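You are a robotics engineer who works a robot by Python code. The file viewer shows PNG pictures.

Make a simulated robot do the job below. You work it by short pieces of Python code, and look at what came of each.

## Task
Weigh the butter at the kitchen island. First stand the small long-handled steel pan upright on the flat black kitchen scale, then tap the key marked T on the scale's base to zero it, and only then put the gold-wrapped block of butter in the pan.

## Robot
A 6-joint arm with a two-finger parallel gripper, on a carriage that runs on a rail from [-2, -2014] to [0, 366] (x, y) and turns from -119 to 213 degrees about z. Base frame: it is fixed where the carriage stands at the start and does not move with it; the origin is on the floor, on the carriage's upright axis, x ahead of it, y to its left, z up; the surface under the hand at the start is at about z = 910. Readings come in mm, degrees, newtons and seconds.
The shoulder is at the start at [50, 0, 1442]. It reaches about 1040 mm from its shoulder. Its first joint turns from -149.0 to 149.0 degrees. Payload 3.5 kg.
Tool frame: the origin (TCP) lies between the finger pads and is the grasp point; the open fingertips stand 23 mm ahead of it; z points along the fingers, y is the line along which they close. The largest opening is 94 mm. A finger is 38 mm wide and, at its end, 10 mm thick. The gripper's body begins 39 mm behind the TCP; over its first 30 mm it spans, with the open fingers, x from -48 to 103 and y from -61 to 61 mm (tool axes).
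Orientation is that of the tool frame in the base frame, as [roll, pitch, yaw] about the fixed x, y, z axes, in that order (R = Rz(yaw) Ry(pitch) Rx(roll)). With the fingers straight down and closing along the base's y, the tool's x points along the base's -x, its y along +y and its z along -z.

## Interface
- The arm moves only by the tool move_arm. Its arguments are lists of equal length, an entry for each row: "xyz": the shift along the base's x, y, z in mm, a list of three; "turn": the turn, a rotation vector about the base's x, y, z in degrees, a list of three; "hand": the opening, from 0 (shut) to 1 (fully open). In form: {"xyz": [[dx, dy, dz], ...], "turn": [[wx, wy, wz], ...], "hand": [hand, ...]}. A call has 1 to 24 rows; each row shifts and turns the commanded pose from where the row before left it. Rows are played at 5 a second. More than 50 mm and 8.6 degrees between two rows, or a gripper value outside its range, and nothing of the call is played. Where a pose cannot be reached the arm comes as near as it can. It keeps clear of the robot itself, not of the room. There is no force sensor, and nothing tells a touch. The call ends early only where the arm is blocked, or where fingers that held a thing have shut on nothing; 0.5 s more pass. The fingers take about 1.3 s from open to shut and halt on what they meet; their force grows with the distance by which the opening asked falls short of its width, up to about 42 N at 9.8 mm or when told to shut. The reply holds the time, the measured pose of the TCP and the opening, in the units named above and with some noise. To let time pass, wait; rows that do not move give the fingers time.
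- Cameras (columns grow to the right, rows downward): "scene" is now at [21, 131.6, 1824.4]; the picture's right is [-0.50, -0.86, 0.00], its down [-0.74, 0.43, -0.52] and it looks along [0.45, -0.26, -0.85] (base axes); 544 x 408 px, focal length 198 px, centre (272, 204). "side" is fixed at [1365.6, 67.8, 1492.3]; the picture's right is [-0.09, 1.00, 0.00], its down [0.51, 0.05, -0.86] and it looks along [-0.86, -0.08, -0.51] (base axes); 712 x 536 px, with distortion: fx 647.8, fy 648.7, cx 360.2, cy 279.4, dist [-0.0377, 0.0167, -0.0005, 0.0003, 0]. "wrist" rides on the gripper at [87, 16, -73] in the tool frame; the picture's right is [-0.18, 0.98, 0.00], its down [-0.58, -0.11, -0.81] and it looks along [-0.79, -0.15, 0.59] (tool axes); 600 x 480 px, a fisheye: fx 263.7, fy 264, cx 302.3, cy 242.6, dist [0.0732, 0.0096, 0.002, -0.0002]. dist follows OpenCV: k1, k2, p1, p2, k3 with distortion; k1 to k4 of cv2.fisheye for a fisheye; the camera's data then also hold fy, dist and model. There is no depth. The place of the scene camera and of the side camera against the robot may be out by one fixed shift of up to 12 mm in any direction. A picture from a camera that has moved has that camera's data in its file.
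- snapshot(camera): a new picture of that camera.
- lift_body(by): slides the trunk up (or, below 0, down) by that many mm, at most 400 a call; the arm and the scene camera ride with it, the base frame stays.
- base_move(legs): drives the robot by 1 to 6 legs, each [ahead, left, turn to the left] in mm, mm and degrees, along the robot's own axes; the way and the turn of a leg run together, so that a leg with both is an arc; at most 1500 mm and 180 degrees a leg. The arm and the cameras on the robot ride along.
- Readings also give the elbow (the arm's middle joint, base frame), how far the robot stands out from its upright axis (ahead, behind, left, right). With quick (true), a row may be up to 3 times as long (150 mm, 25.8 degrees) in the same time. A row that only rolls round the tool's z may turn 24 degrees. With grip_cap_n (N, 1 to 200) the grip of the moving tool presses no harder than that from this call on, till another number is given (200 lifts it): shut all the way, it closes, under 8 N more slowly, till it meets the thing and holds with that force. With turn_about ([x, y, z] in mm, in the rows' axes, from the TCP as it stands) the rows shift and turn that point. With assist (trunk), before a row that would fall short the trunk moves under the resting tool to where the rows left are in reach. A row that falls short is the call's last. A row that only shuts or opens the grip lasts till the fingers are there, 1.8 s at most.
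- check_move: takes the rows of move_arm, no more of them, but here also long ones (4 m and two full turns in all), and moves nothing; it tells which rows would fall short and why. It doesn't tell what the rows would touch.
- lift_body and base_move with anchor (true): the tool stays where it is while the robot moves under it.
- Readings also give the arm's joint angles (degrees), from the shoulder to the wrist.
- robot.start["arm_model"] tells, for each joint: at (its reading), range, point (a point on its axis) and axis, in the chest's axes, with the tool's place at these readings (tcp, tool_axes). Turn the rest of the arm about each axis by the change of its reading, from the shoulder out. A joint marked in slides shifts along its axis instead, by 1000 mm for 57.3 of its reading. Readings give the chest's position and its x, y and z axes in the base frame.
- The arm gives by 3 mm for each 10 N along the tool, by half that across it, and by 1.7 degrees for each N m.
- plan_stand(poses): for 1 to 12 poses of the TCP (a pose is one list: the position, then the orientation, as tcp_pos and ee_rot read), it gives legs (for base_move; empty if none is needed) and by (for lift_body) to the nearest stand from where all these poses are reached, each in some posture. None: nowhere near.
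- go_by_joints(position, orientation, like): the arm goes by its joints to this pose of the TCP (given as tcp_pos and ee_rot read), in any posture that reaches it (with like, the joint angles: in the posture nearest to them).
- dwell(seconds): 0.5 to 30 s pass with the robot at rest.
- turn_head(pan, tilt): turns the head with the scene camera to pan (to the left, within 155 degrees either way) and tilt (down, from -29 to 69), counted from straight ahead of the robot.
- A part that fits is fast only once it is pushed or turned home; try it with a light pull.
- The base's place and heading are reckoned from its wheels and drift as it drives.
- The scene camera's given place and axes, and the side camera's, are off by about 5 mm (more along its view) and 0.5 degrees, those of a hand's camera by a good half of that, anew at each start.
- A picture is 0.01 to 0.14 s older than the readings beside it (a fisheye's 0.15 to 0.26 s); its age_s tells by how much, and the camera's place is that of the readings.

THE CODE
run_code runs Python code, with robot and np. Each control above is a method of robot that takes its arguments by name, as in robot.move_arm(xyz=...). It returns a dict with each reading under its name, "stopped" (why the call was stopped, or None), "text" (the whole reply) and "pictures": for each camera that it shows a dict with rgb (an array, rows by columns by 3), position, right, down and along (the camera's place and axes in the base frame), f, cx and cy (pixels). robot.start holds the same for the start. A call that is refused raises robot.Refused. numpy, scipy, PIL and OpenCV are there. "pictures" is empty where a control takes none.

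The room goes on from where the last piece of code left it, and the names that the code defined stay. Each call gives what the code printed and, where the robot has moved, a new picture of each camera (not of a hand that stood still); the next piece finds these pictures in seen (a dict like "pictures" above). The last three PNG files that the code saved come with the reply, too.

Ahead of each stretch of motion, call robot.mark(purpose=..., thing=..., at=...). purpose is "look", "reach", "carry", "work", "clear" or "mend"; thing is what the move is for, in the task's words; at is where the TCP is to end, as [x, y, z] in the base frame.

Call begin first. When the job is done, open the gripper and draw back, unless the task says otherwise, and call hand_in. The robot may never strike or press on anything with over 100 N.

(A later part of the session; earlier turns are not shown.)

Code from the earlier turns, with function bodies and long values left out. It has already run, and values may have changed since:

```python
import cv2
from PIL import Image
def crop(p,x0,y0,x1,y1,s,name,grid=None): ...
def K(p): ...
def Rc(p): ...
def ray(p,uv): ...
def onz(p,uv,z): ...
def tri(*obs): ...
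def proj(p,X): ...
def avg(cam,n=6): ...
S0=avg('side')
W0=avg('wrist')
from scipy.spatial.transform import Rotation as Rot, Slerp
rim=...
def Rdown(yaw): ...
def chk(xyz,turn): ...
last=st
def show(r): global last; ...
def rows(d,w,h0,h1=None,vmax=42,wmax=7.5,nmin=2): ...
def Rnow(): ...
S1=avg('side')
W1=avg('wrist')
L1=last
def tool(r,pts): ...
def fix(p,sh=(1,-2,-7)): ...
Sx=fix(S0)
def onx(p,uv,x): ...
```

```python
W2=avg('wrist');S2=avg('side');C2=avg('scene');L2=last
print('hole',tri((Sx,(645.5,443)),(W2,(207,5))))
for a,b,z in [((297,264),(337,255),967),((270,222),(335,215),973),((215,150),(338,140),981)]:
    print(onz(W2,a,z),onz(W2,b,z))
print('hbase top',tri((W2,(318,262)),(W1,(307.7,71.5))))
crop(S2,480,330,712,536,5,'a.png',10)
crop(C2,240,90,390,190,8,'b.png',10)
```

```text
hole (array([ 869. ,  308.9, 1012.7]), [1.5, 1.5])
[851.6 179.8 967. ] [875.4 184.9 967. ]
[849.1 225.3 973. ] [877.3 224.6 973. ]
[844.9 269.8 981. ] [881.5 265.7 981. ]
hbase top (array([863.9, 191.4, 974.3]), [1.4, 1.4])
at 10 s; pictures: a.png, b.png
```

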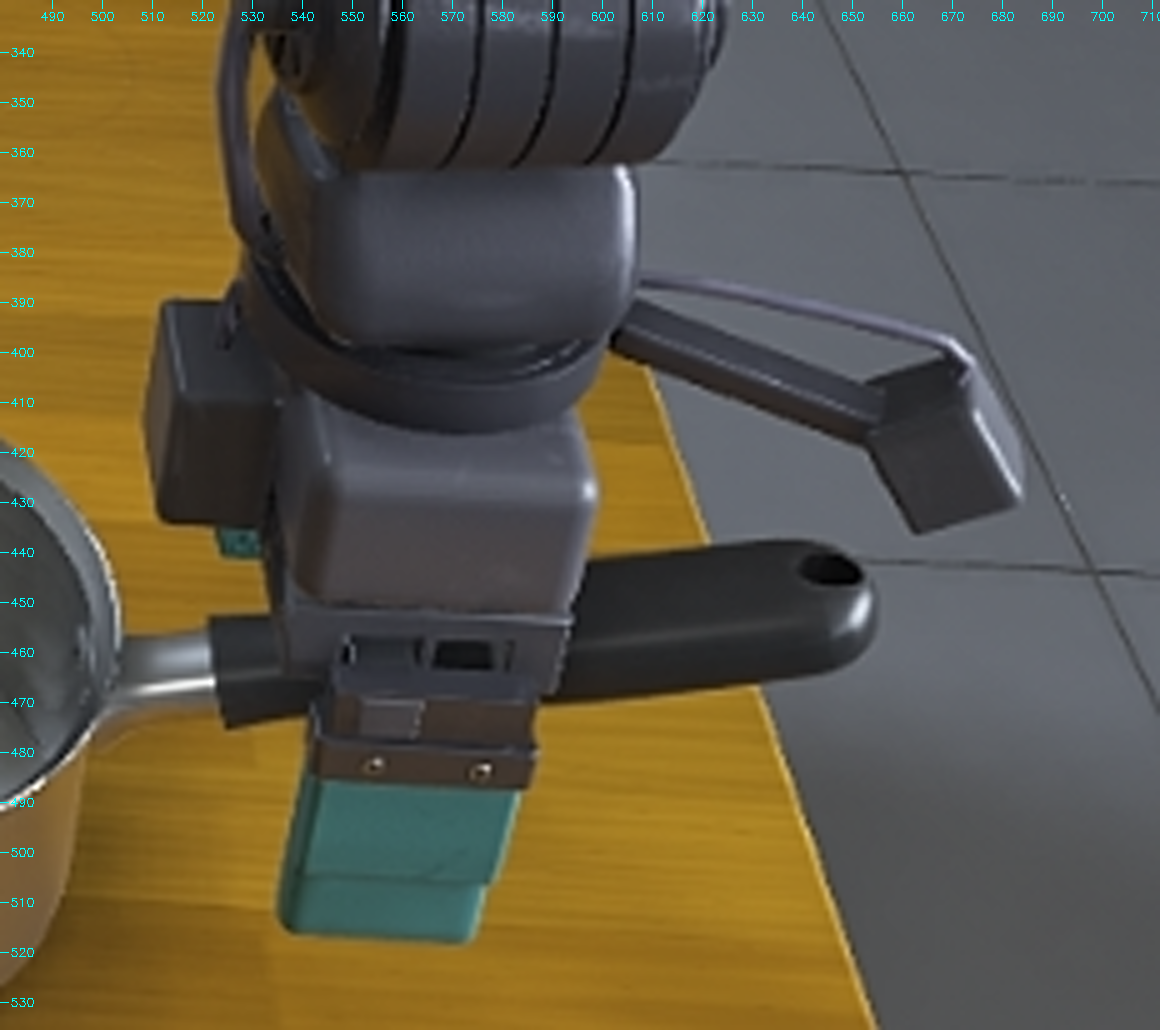

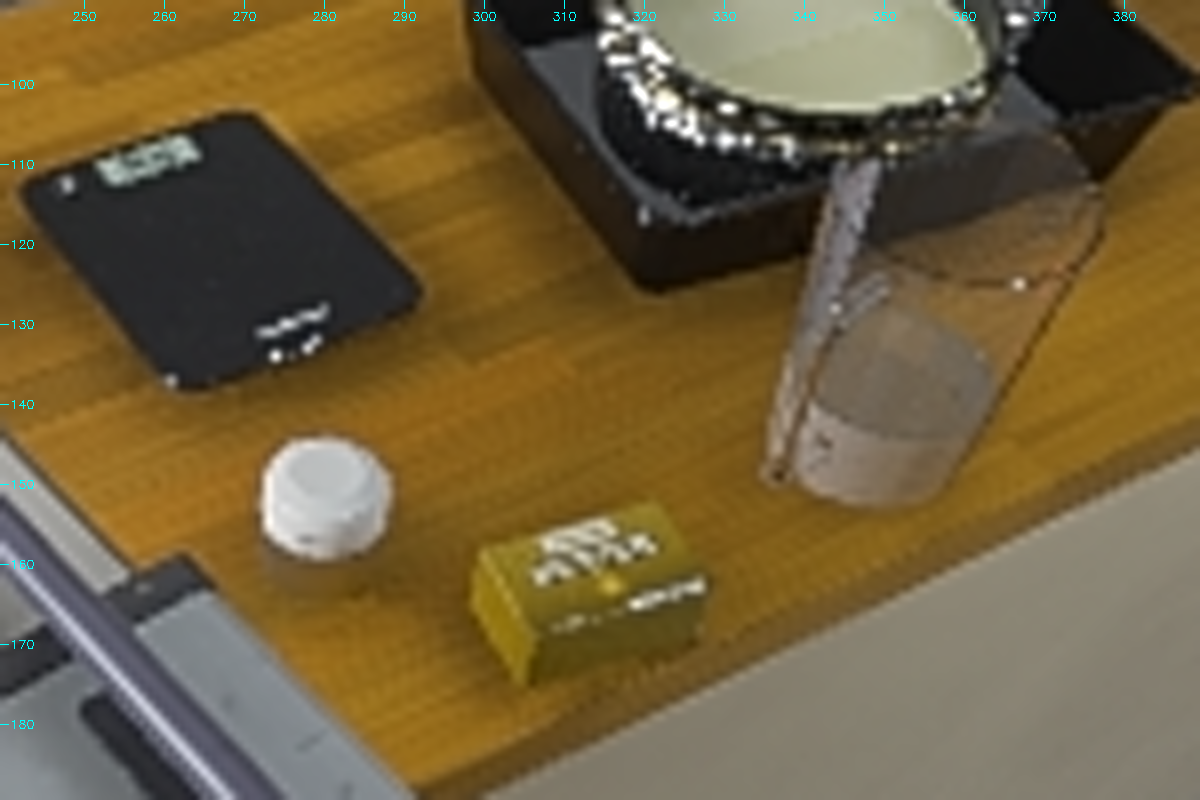

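```python
show(robot.move_arm(xyz=[[0,0,0]],turn=[[0,0,0]],hand=[0]))
Lg=last;Sg=robot.snapshot(camera='side')['pictures']['side'];Wg=robot.snapshot(camera='wrist')['pictures']['wrist']
if 12<last['gripper_width']<35:
    robot.mark(purpose='carry',thing='small long-handled steel pan',at=[735,-26,991])
    show(robot.lift_body(by=55))
```

```text
{'stopped': None, 'time_s': 11.4, 'tcp_pos': [862.1, 220.3, 974.5], 'ee_rot': [-179.9, -0.1, 89.9], 'gripper_width': 26.5, 'joint angles': [-7.0, 0.0, 12.0, 12.0, 0.1, -90.1, 97.2], 'robot x, y, heading': [-1.6, 120.2, 0.1], 'chest position': [-0.4, 119.5, 1146.7]}
{'stopped': None, 'time_s': 12.7, 'tcp_pos': [862.3, 222.9, 1029.0], 'ee_rot': [-179.8, 0.1, 89.9], 'gripper_width': 26.6, 'joint angles': [-7.1, 0.0, 12.0, 12.0, -0.2, -90.2, 97.3], 'robot x, y, heading': [-1.6, 120.3, 0.1], 'chest position': [0.6, 120.3, 1200.7]}
at 13 s; pictures: scene, wrist, side
```

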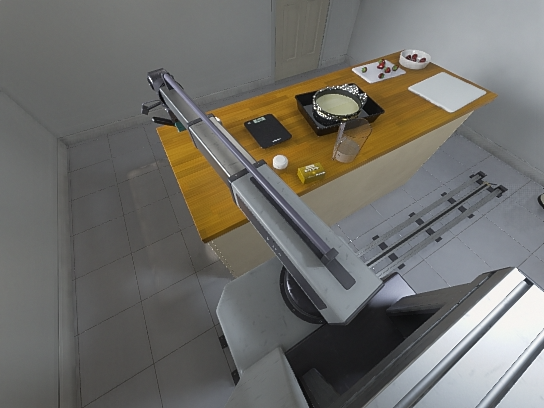

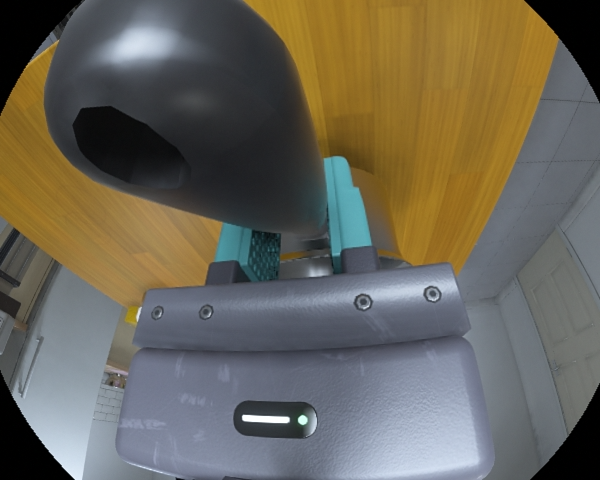

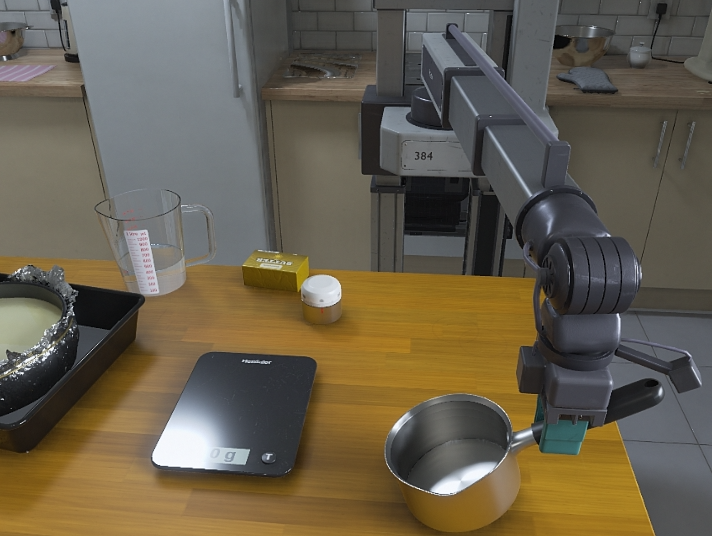

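```python
S3=avg('side');W3=avg('wrist');L3=last
crop(S3,360,330,712,536,3,'a.png',10)
print('hole',tri((fix(S3),(651,383)),(W3,(131,147))))
def circ(c,r,n=60):
    t=np.linspace(0,2*np.pi,n);return np.array(c)+np.c_[r*np.cos(t),r*np.sin(t),0*t]
def overlay(p,curves,x0,y0,x1,y1,s,name):
    c=cv2.resize(np.asarray(p['rgb'])[y0:y1,x0:x1].astype(np.uint8),None,fx=s,fy=s,interpolation=cv2.INTER_CUBIC)
    for X in curves:
        for u in proj(p,X): cv2.circle(c,(int((u[0]-x0+.5)*s),int((u[1]-y0+.5)*s)),1,(255,0,0),-1)
    Image.fromarray(c).save(name)
pan=[circ((860,104,982),69),circ((860,104,912),62),np.array([[860,104,912],[867,310,1007]])]
overlay(Sx,pan,360,380,712,536,3,'b.png')
piv=np.array([862,236,977.])
for a in (12,14,16,18):
    T=lambda X:Rot.from_euler('x',a,degrees=True).apply(X-piv)+piv+[0,2,54.5]
    print(a,T(circ((860,104,910),60))[:,2].min(),T(pan[2]),proj(Sx,T(pan[2])))
a=17
overlay(fix(S3),[T(x) for x in pan],360,350,712,536,3,'c.png')
```

```text
hole (array([ 861.7,  301.6, 1083.3]), [0.3, 0.3])
12 926.0494870092571 [[ 860.   122.4  940.5]
 [ 867.   304.1 1076.2]] [[453.  474. ]
 [653.5 392.2]]
14 920.0463264500996 [[ 860.   125.6  936.5]
 [ 867.   302.5 1078.5]] [[455.7 476.8]
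 [652.4 390.3]]
16 914.1789550240405 [[ 860.   129.   932.6]
 [ 867.   300.9 1080.7]] [[458.5 479.4]
 [651.2 388.4]]
18 908.4545212193631 [[ 860.   132.5  928.9]
 [ 867.   299.1 1082.9]] [[461.5 482. ]
 [649.8 386.5]]
at 13 s; pictures: a.png, b.png, c.png
```

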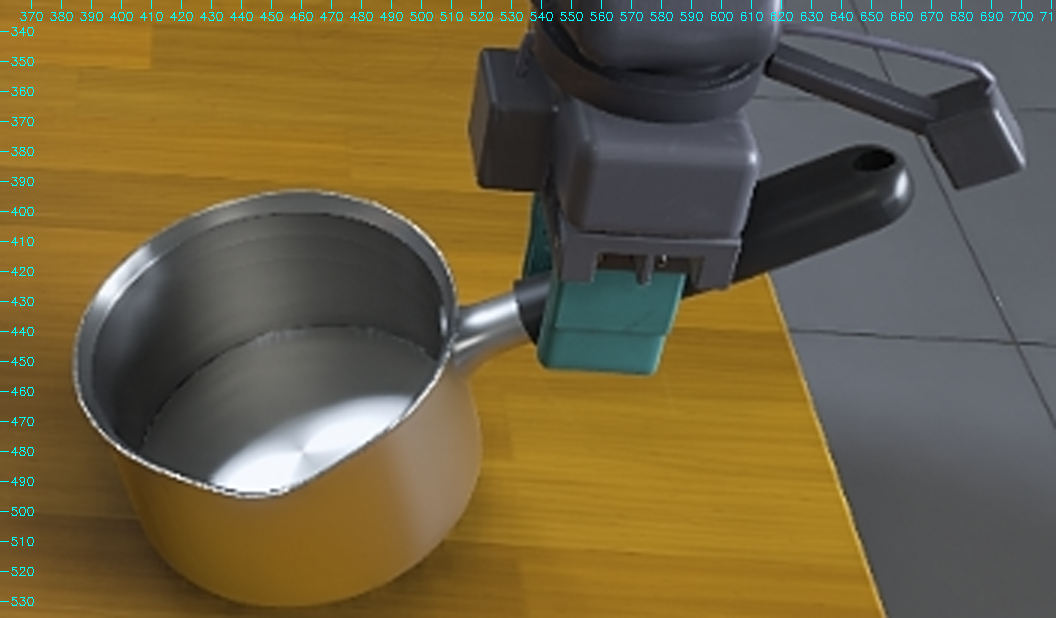

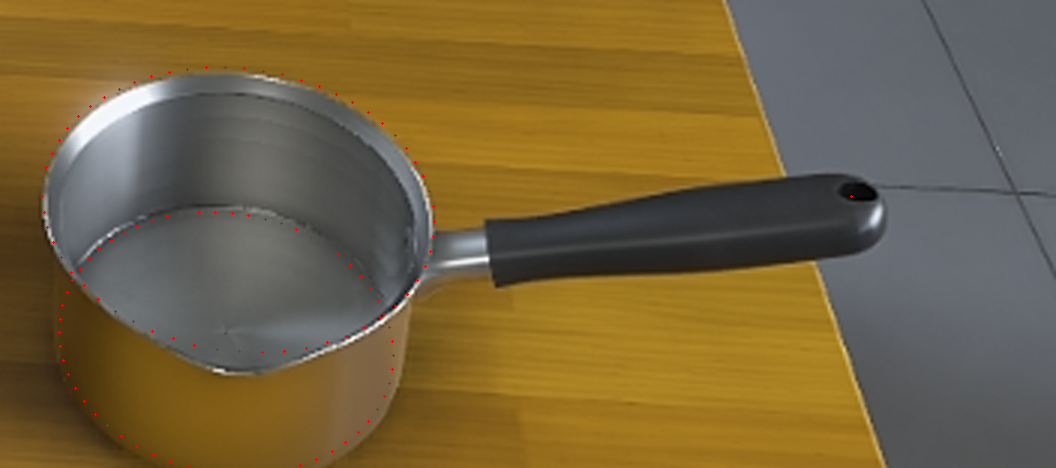

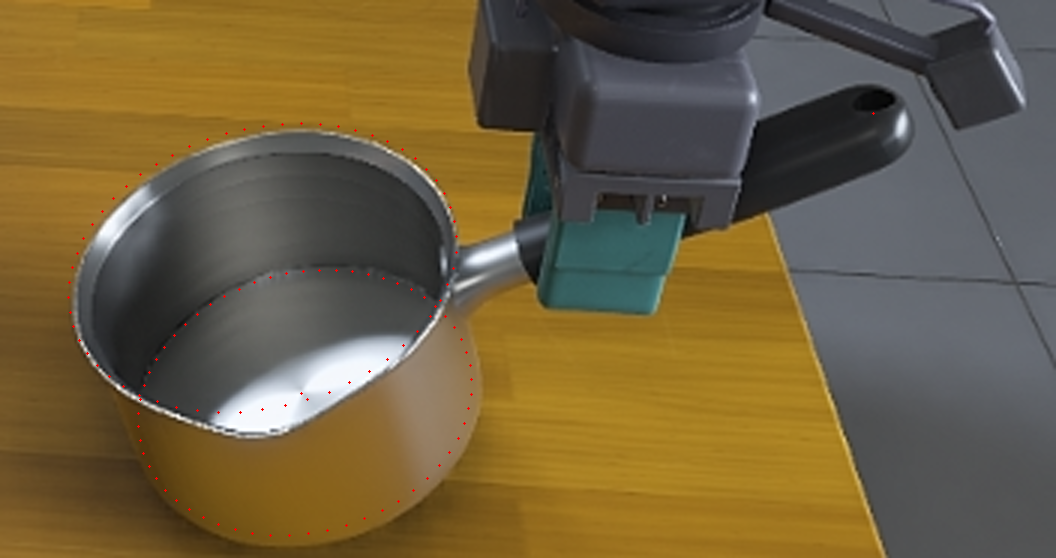

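```python
robot.mark(purpose='mend',thing='small long-handled steel pan',at=[862,220,974])
show(robot.lift_body(by=-55))
Sd=robot.snapshot(camera='side')['pictures']['side']
show(robot.move_arm(xyz=[[0,0,0]],turn=[[0,0,0]],hand=[0.55]))
overlay(fix(Sd),pan,360,380,712,536,3,'b.png')
```

```text
{'stopped': None, 'time_s': 14.0, 'tcp_pos': [861.8, 221.6, 973.0], 'ee_rot': [179.9, -0.2, 89.9], 'gripper_width': 26.6, 'joint angles': [-7.0, 0.0, 12.0, 12.0, 0.2, -89.9, 97.1], 'robot x, y, heading': [-1.6, 120.2, 0.1], 'chest position': [0.1, 120.0, 1145.2]}
{'stopped': None, 'time_s': 14.9, 'tcp_pos': [861.7, 221.4, 973.0], 'ee_rot': [-179.9, 0.1, 90.0], 'gripper_width': 51.3, 'joint angles': [-7.0, 0.0, 12.0, 12.0, 0.0, -90.1, 97.1], 'robot x, y, heading': [-1.6, 120.2, 0.1], 'chest position': [0.1, 120.0, 1145.1]}
at 15 s; pictures: scene, wrist, side, b.png
```

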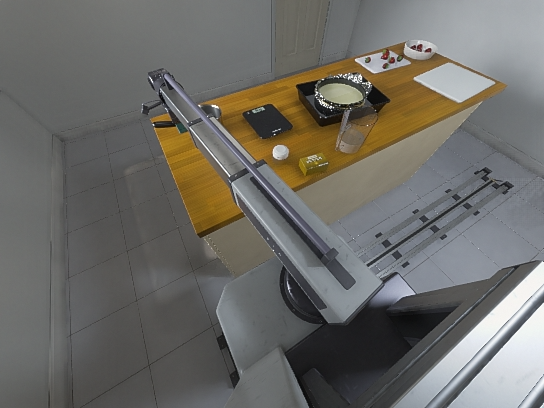

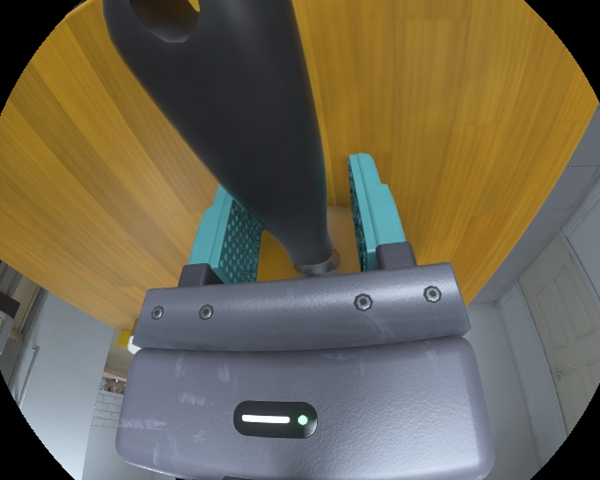

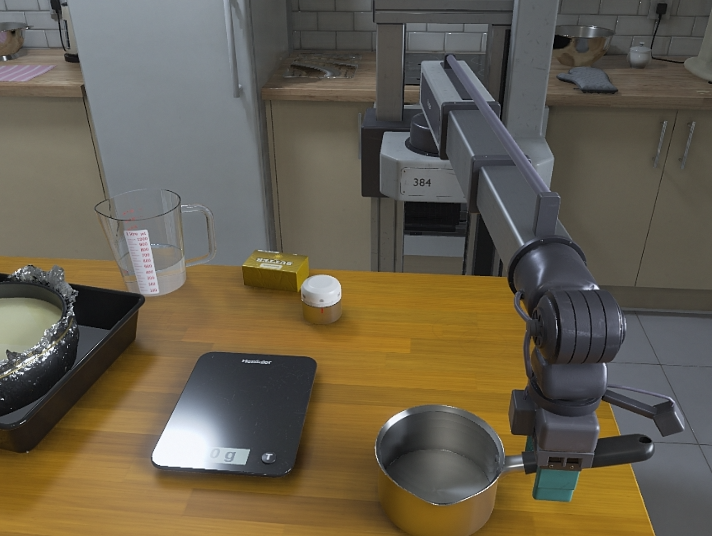

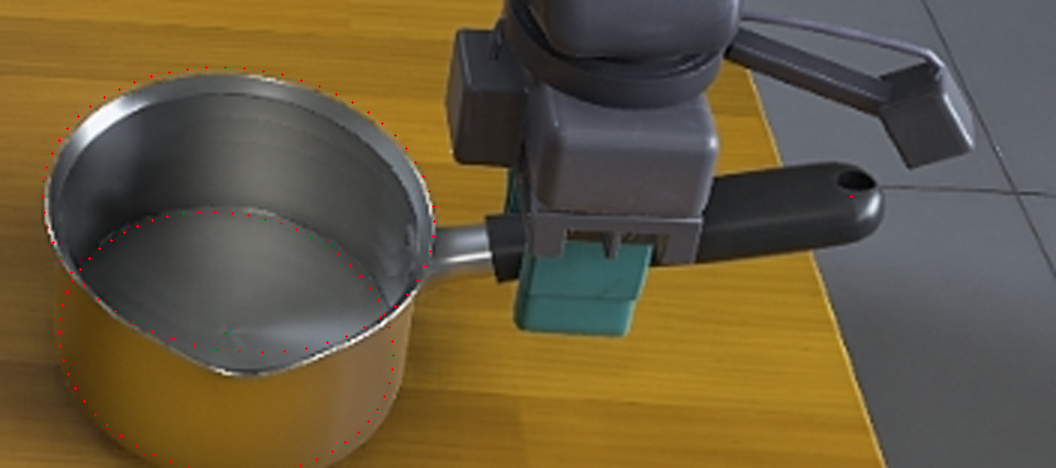

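```python
def goto(xy,Rt,h0,h1=None,do=True,**kw):
    d=np.r_[np.array(xy,float)-last['tcp_pos'][:2],0]
    R0=Rnow() 
    w=np.zeros(3) if Rt is None else (Rt*R0.inv()).as_rotvec(degrees=True)
    R_=rows(d,w,h0,h1,**kw)
    Rr=R0
    for i,t in enumerate(R_['turn']):
        Rn=Rot.from_rotvec(t,degrees=True)*Rr
        R_['xyz'][i][2]=float(172*(Rn.as_matrix()[2,2]-Rr.as_matrix()[2,2]));Rr=Rn
    t=robot.check_move(**R_)['text'];print(len(R_['hand']),t)
    if do:
        assert t.startswith('every')
        show(robot.move_arm(**R_))
robot.mark(purpose='mend',thing='small long-handled steel pan',at=[798,105,966])
show(robot.lift_body(by=62))
goto([798,105],Rot.from_euler('y',-5,degrees=True)*Rdown(-90),0.55,0.45)
```

```text
{'stopped': None, 'time_s': 16.2, 'tcp_pos': [862.1, 220.3, 1034.9], 'ee_rot': [-179.9, 0.1, 90.0], 'gripper_width': 51.3, 'joint angles': [-7.0, 0.0, 12.0, 12.0, 0.0, -90.1, 97.1], 'robot x, y, heading': [-1.6, 120.2, 0.1], 'chest position': [-0.6, 119.5, 1208.5]}
6 every row is in reach
{'stopped': None, 'time_s': 17.8, 'tcp_pos': [797.9, 106.5, 1037.8], 'ee_rot': [175.0, -0.2, 90.0], 'gripper_width': 42.8, 'joint angles': [1.2, 0.0, 9.5, 9.5, 0.3, -85.0, 88.7], 'robot x, y, heading': [-1.6, 120.3, 0.1], 'chest position': [-0.6, 119.4, 1209.1]}
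at 18 s; pictures: scene, wrist, side
```

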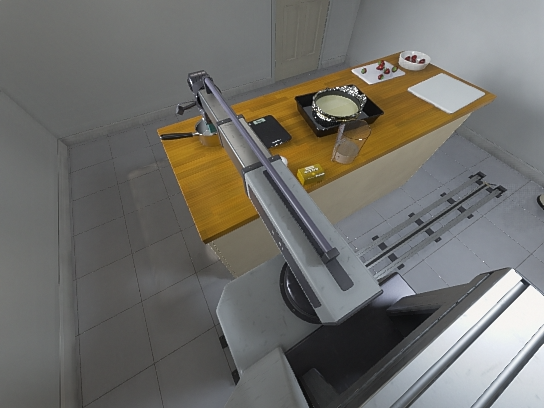

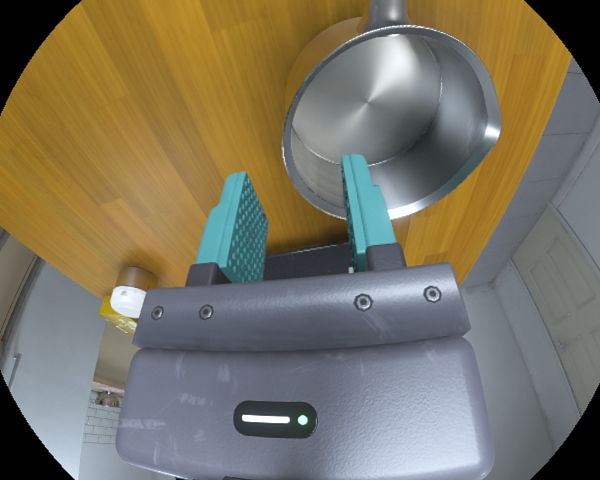

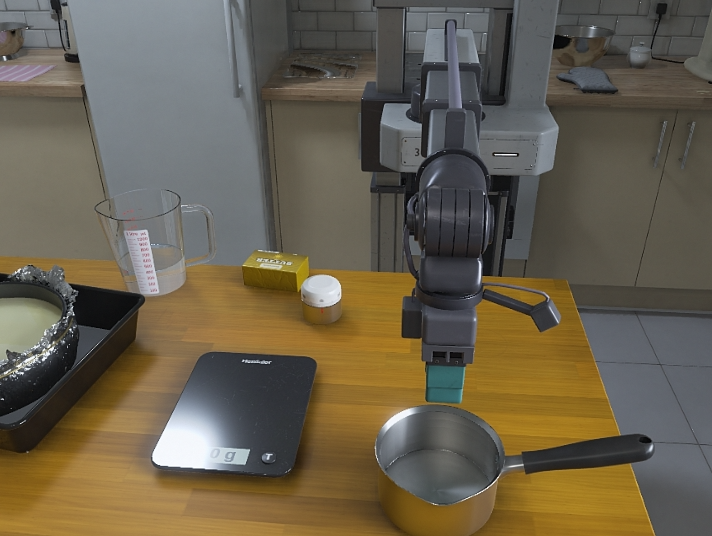

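```python
S4=avg('side');W4=avg('wrist');L4=last
crop(W4,270,10,510,230,5,'a.png',10)
def fitc(p,uvs,z):
    Q=np.array([onz(p,u,z) for u in uvs]);A=np.c_[2*Q[:,:2],np.ones(len(Q))];s=np.linalg.lstsq(A,(Q[:,:2]**2).sum(1),rcond=None)[0]
    r=np.sqrt(s[2]+s[0]**2+s[1]**2);return s[:2].round(1),round(r,1),round(np.std(np.linalg.norm(Q[:,:2]-s[:2],axis=1)),2)
rw=[(281.5,145),(290,105),(315,68),(360,35),(400,25),(440,31),(295,187),(330,214),(400,218),(440,199)]
for z in (976,980,984,988):print(z,fitc(W4,rw,z),fitc(fix(S4),[(u+1,v) for u,v in rim],z))
print(tri((W4,(367,102)),(fix(S4),(435.5,490))),onz(W4,(367,102),912))
```

```text
976 (array([860.2,  95.6]), np.float64(71.0), np.float64(0.44)) (array([856.3, 105. ]), np.float64(69.9), np.float64(0.73))
980 (array([858.6,  98.5]), np.float64(68.9), np.float64(0.43)) (array([860.3, 104.7]), np.float64(69.3), np.float64(0.73))
984 (array([857. , 101.3]), np.float64(66.8), np.float64(0.41)) (array([864.3, 104.4]), np.float64(68.8), np.float64(0.72))
988 (array([855.4, 104.2]), np.float64(64.8), np.float64(0.4)) (array([868.3, 104.1]), np.float64(68.2), np.float64(0.72))
(array([859.1, 102.1, 914.7]), [3.2, 3.2]) [858.7  97.6 912. ]
at 18 s; pictures: a.png
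```

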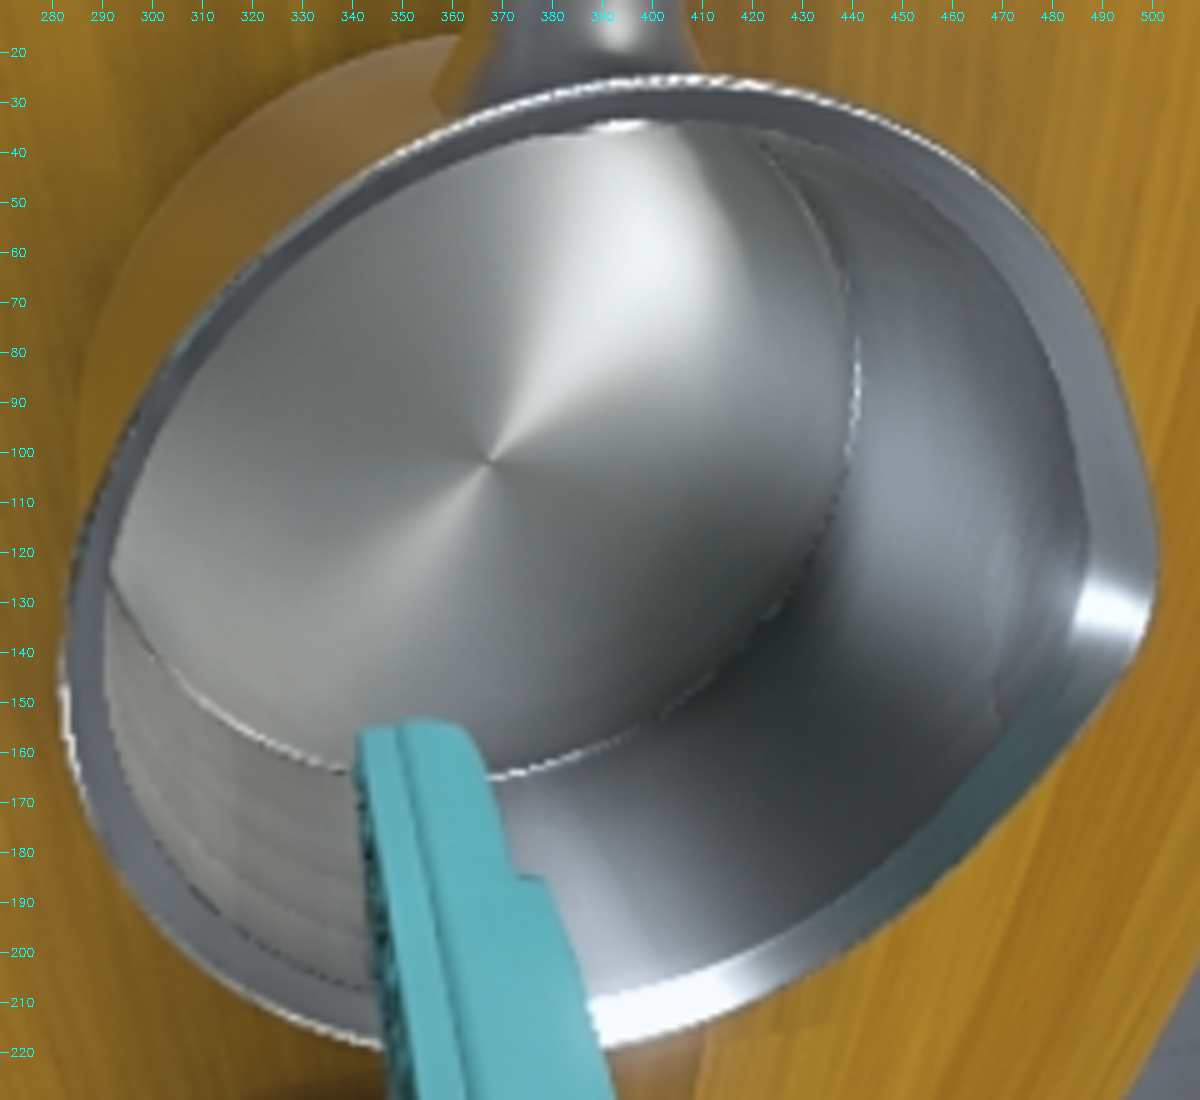

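```python
def fingers(r,g):
    out=[]
    for s in (1,-1):
        for a,b in [((19,g/2,23),(-19,g/2,23)),((19,g/2+10,23),(-19,g/2+10,23)),((19,g/2,23),(19,g/2,-22)),((-19,g/2,23),(-19,g/2,-22))]:
            out.append(tool(r,np.linspace(a,b,12)*[1,s,1]))
    return out
overlay(fix(S4),fingers(L4,42.8),400,330,500,420,10,'a.png')
overlay(W4,fingers(L4,42.8),180,140,420,300,5,'b.png')
overlay(fix(S2),fingers(L2,93.9),500,420,610,530,9,'c.png')
print(W4['position'],tool(L4,[87,16,-73]))
print(robot.snapshot(camera='wrist')['text'])
```

```text
[ 806.2  192.7 1112.2] [ 807.5  193.2 1112.2]
taken
at 18 s; pictures: a.png, b.png, c.png
```

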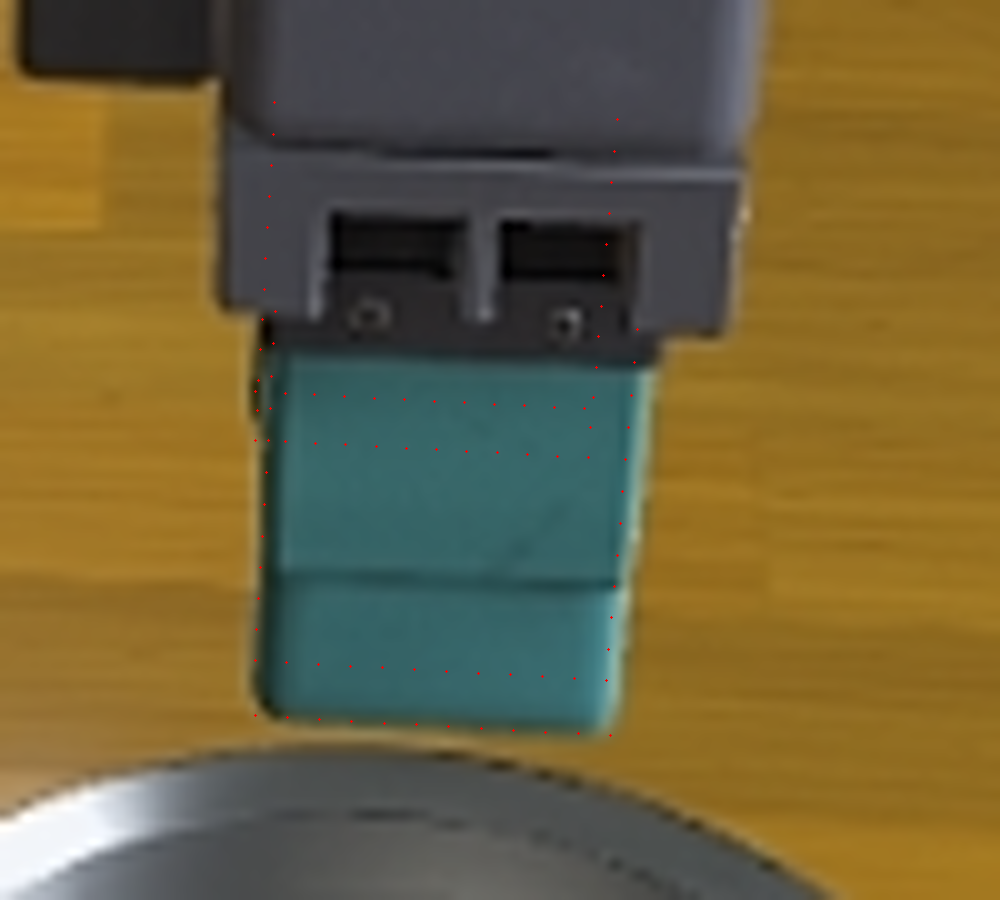

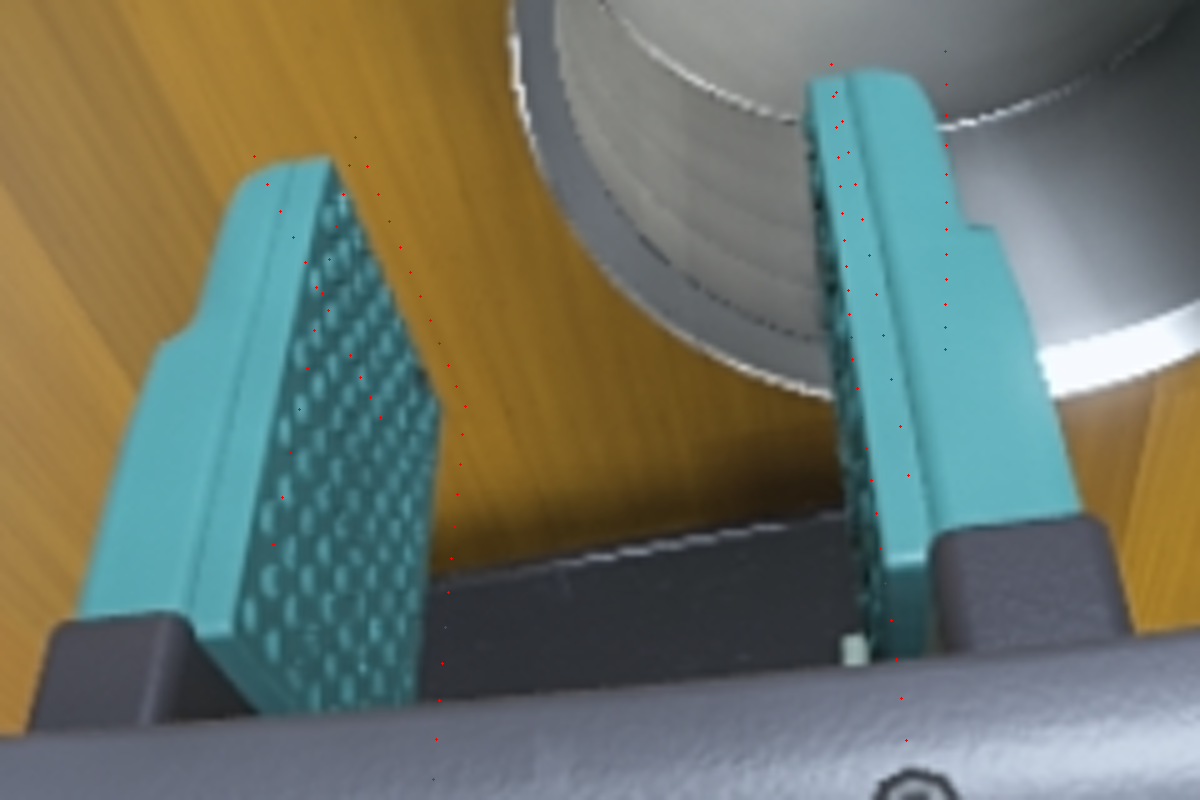

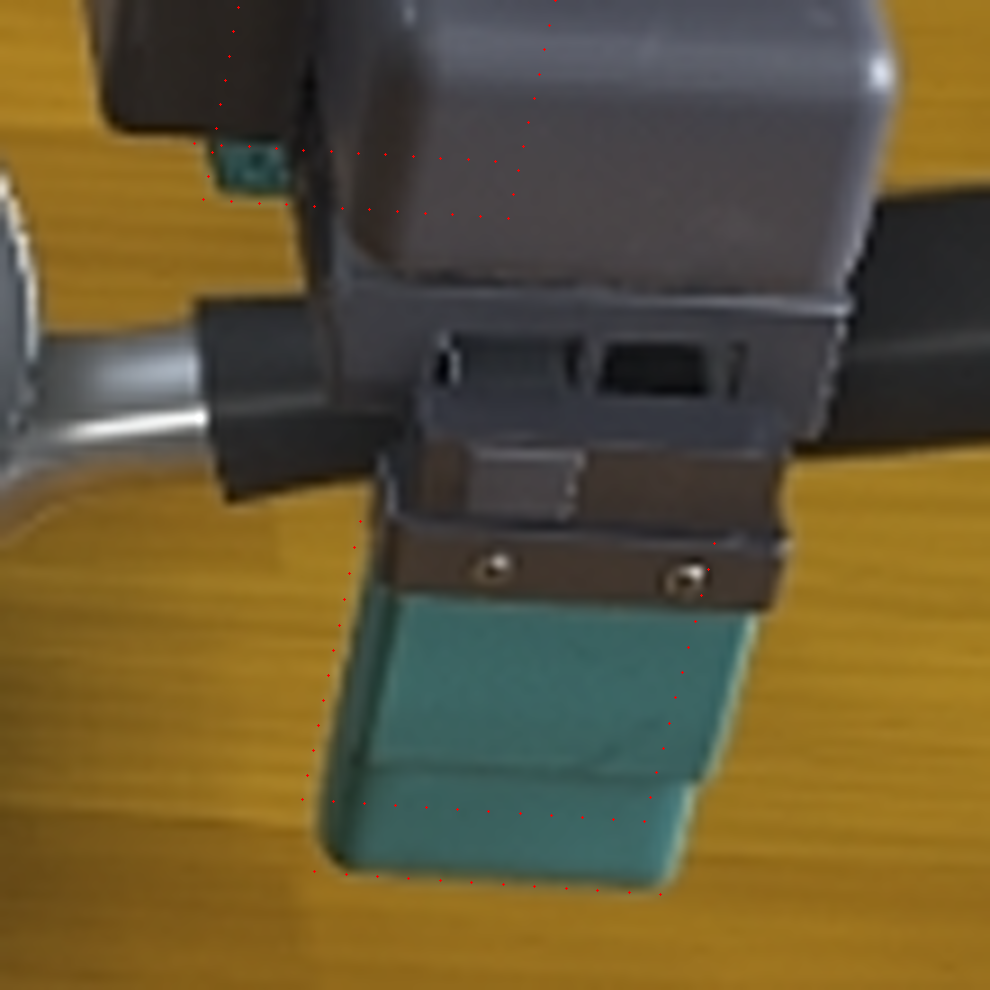

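```python
show(robot.lift_body(by=964.5-last['tcp_pos'][2]))
show(robot.move_arm(xyz=[[0,0,0]],turn=[[0,0,0]],hand=[0]))
Lg=last;Sg=robot.snapshot(camera='side')['pictures']['side'];Wg=robot.snapshot(camera='wrist')['pictures']['wrist']
overlay(fix(Sg),pan,360,350,712,536,3,'b.png')
if last['stopped'] is None and last['gripper_width']<15:
    robot.mark(purpose='carry',thing='small long-handled steel pan',at=[672,-141,982])
    show(robot.lift_body(by=55))
```

```text
{'stopped': None, 'time_s': 19.0, 'tcp_pos': [797.4, 106.5, 962.1], 'ee_rot': [175.0, -0.1, 90.0], 'gripper_width': 42.8, 'joint angles': [1.2, 0.0, 9.5, 9.5, 0.2, -85.0, 88.8], 'robot x, y, heading': [-1.6, 120.2, 0.1], 'chest position': [0.5, 120.8, 1134.0]}
{'stopped': None, 'time_s': 20.5, 'tcp_pos': [797.8, 105.6, 964.3], 'ee_rot': [174.7, 0.0, 90.1], 'gripper_width': 9.8, 'joint angles': [1.2, 0.0, 9.5, 9.5, 0.2, -84.7, 88.8], 'robot x, y, heading': [-1.6, 120.2, 0.1], 'chest position': [0.2, 119.8, 1134.3]}
{'stopped': None, 'time_s': 21.6, 'tcp_pos': [797.4, 107.2, 1020.4], 'ee_rot': [175.2, 0.0, 90.1], 'gripper_width': 9.4, 'joint angles': [1.1, 0.0, 9.5, 9.5, 0.0, -85.2, 88.8], 'robot x, y, heading': [-1.6, 120.2, 0.1], 'chest position': [-0.1, 119.8, 1191.9]}
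at 22 s; pictures: scene, wrist, side, b.png
```

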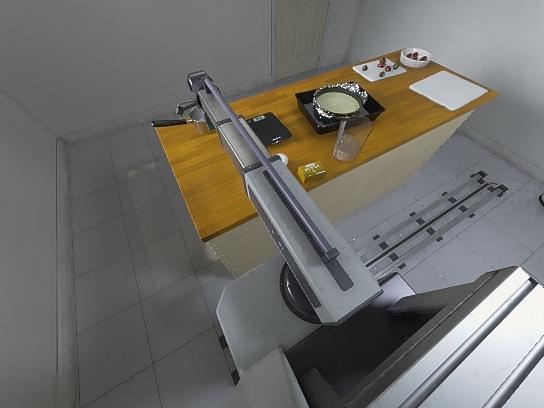

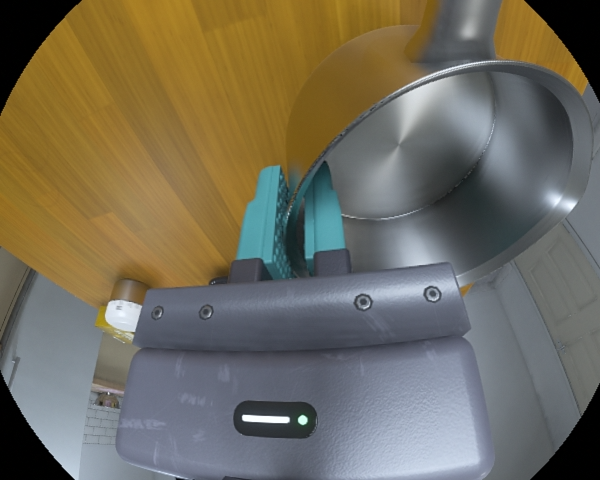

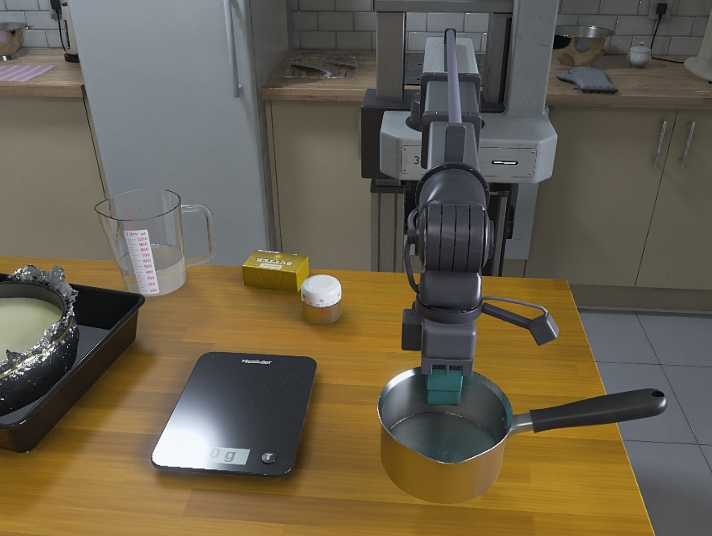

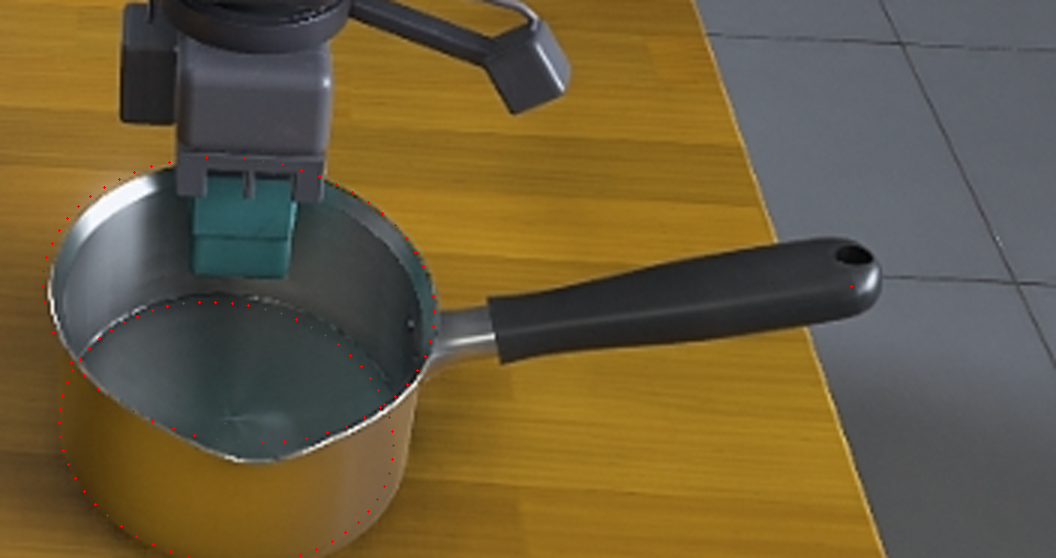

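```python
S5=avg('side');W5=avg('wrist');L5=last
Rct=Rot.from_euler('xyz',L1['ee_rot'],degrees=True).as_matrix().T@Rc(W1)
def wfix(p,sh=(1.5,2.3,0)):
    q=dict(p);q['position']=np.array(p['position'])+Rc(p)@Rct.T@np.array(sh);return q
pan=[circ((861,105,980),69),circ((861,105,912),62),np.array([[861,105,912],[862,310,1008]])]
overlay(fix(S5),[x+[0,1,57] for x in pan],360,330,690,520,4,'a.png')
overlay(wfix(W5),[x+[0,1,57] for x in pan],270,0,600,300,4,'b.png')
print(tri((wfix(W5),(399,146)),(fix(S5),(441,453))))
```

```text
(array([860.5, 106.9, 972. ]), [0.5, 0.5])
at 22 s; pictures: a.png, b.png
```

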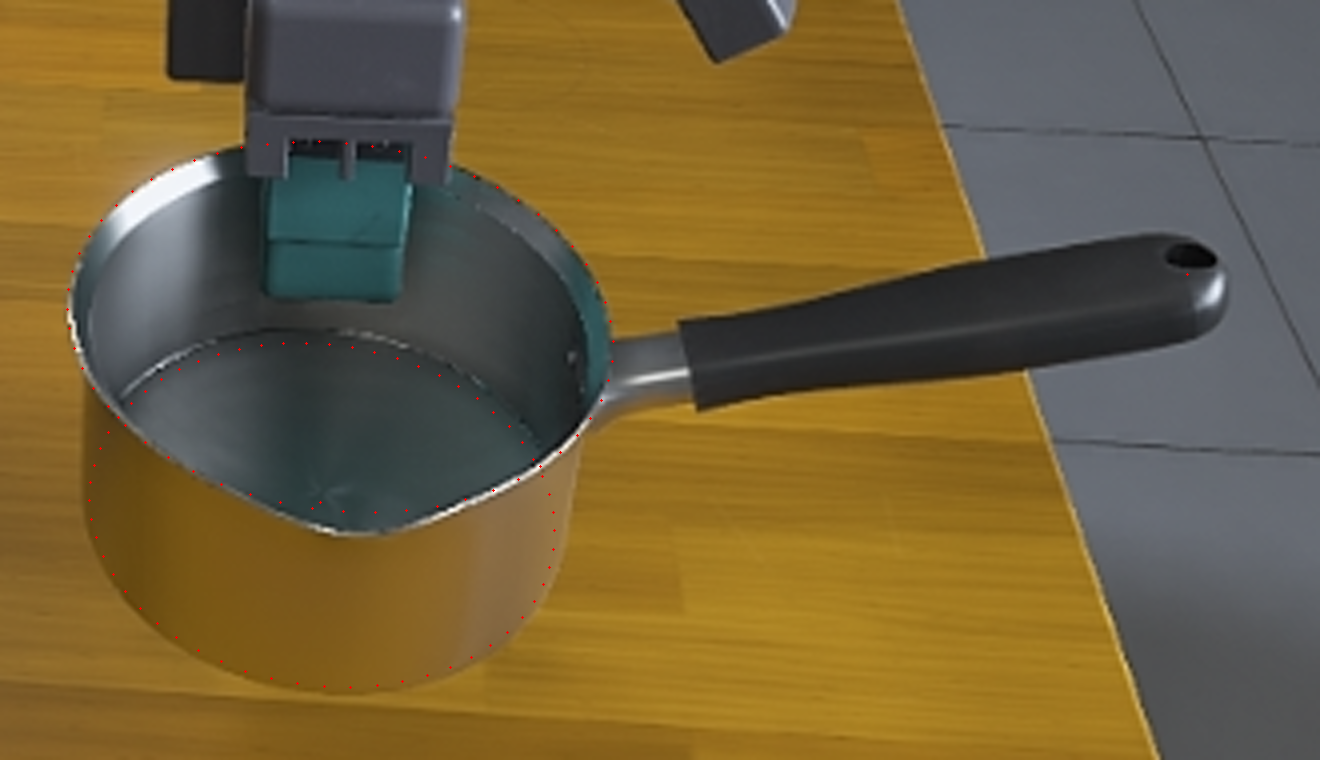

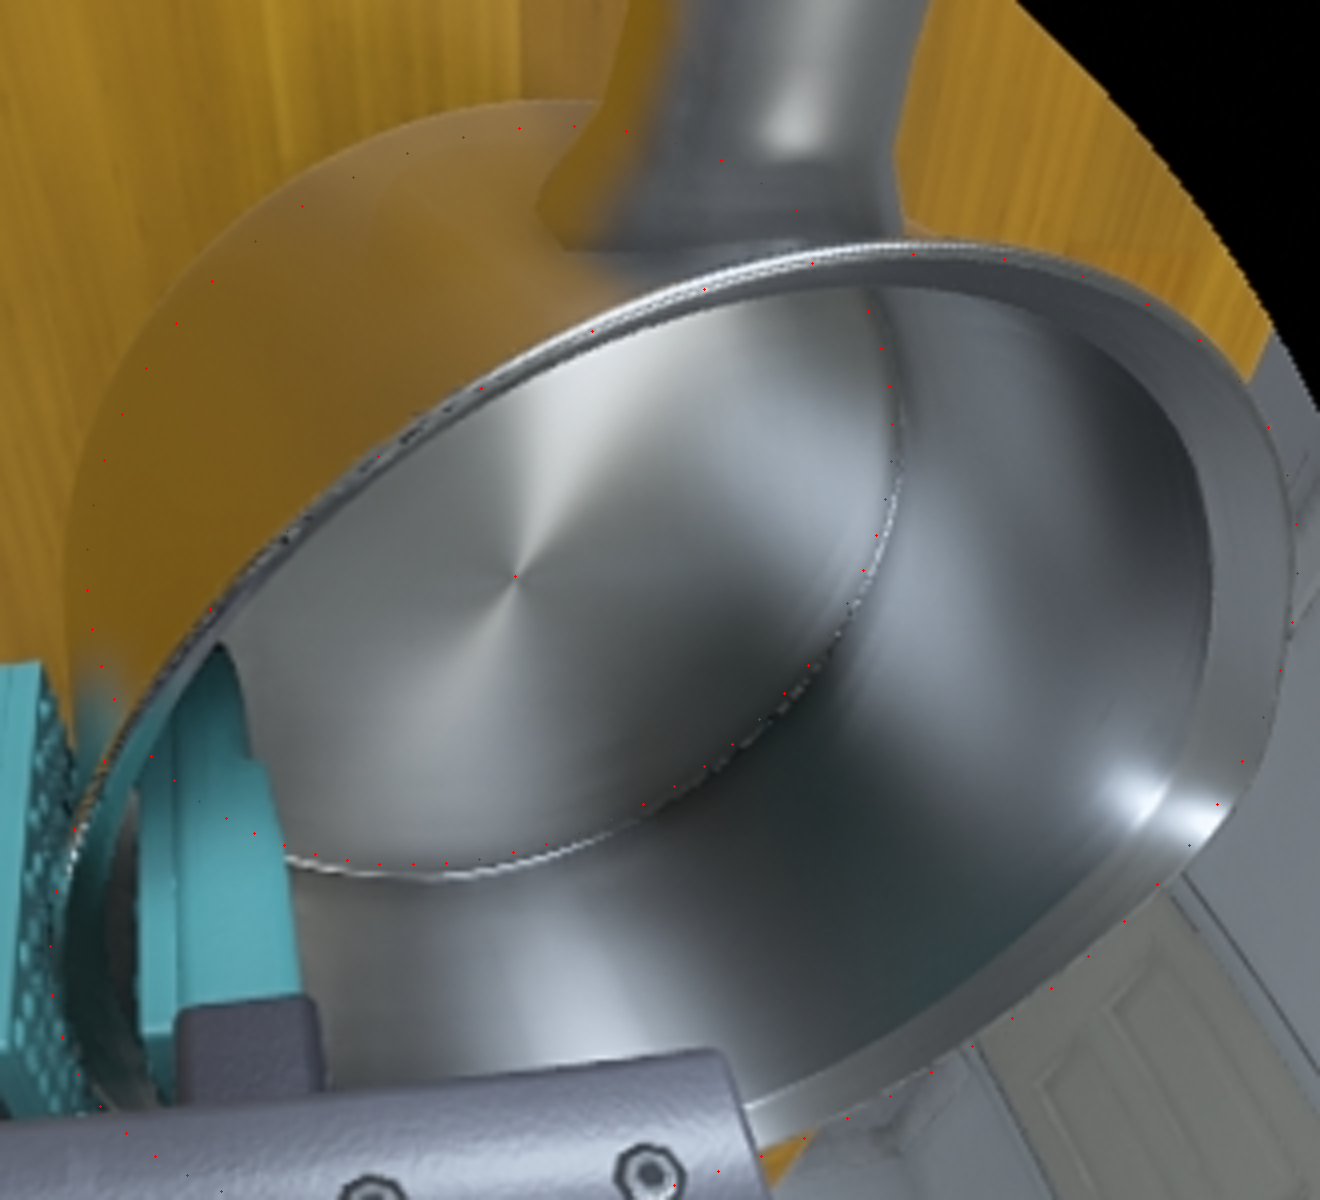

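```python
robot.mark(purpose='carry',thing='small long-handled steel pan',at=[672,-141,979])
goto([671.5,-141],None,0,vmax=32)
S6=avg('side',3);W6=avg('wrist',3);L6=last
dd=np.array(L6['tcp_pos'])-L5['tcp_pos']
sc=[np.linspace(a,b,30) for a,b in [((649,-226,927),(649,-56,927)),((868,-226,927),(868,-56,927)),((649,-226,927),(868,-226,927)),((649,-56,927),(868,-56,927))]]
overlay(fix(S6),[x+[0,1,57]+dd for x in pan]+sc+[circ((735,-141,927),65)],130,250,460,490,4,'a.png')
overlay(wfix(W6),[x+[0,1,57]+dd for x in pan]+sc,150,0,600,300,3,'b.png')
```

```text
12 every row is in reach
{'stopped': None, 'time_s': 24.3, 'tcp_pos': [671.0, -141.6, 1019.8], 'ee_rot': [174.9, 0.0, 90.2], 'gripper_width': 9.4, 'joint angles': [23.5, 0.0, 7.4, 7.4, 2.1, -85.3, 66.3], 'robot x, y, heading': [-1.6, 120.2, 0.1], 'chest position': [0.5, 120.5, 1190.7]}
at 24 s; pictures: scene, wrist, side, a.png, b.png
```

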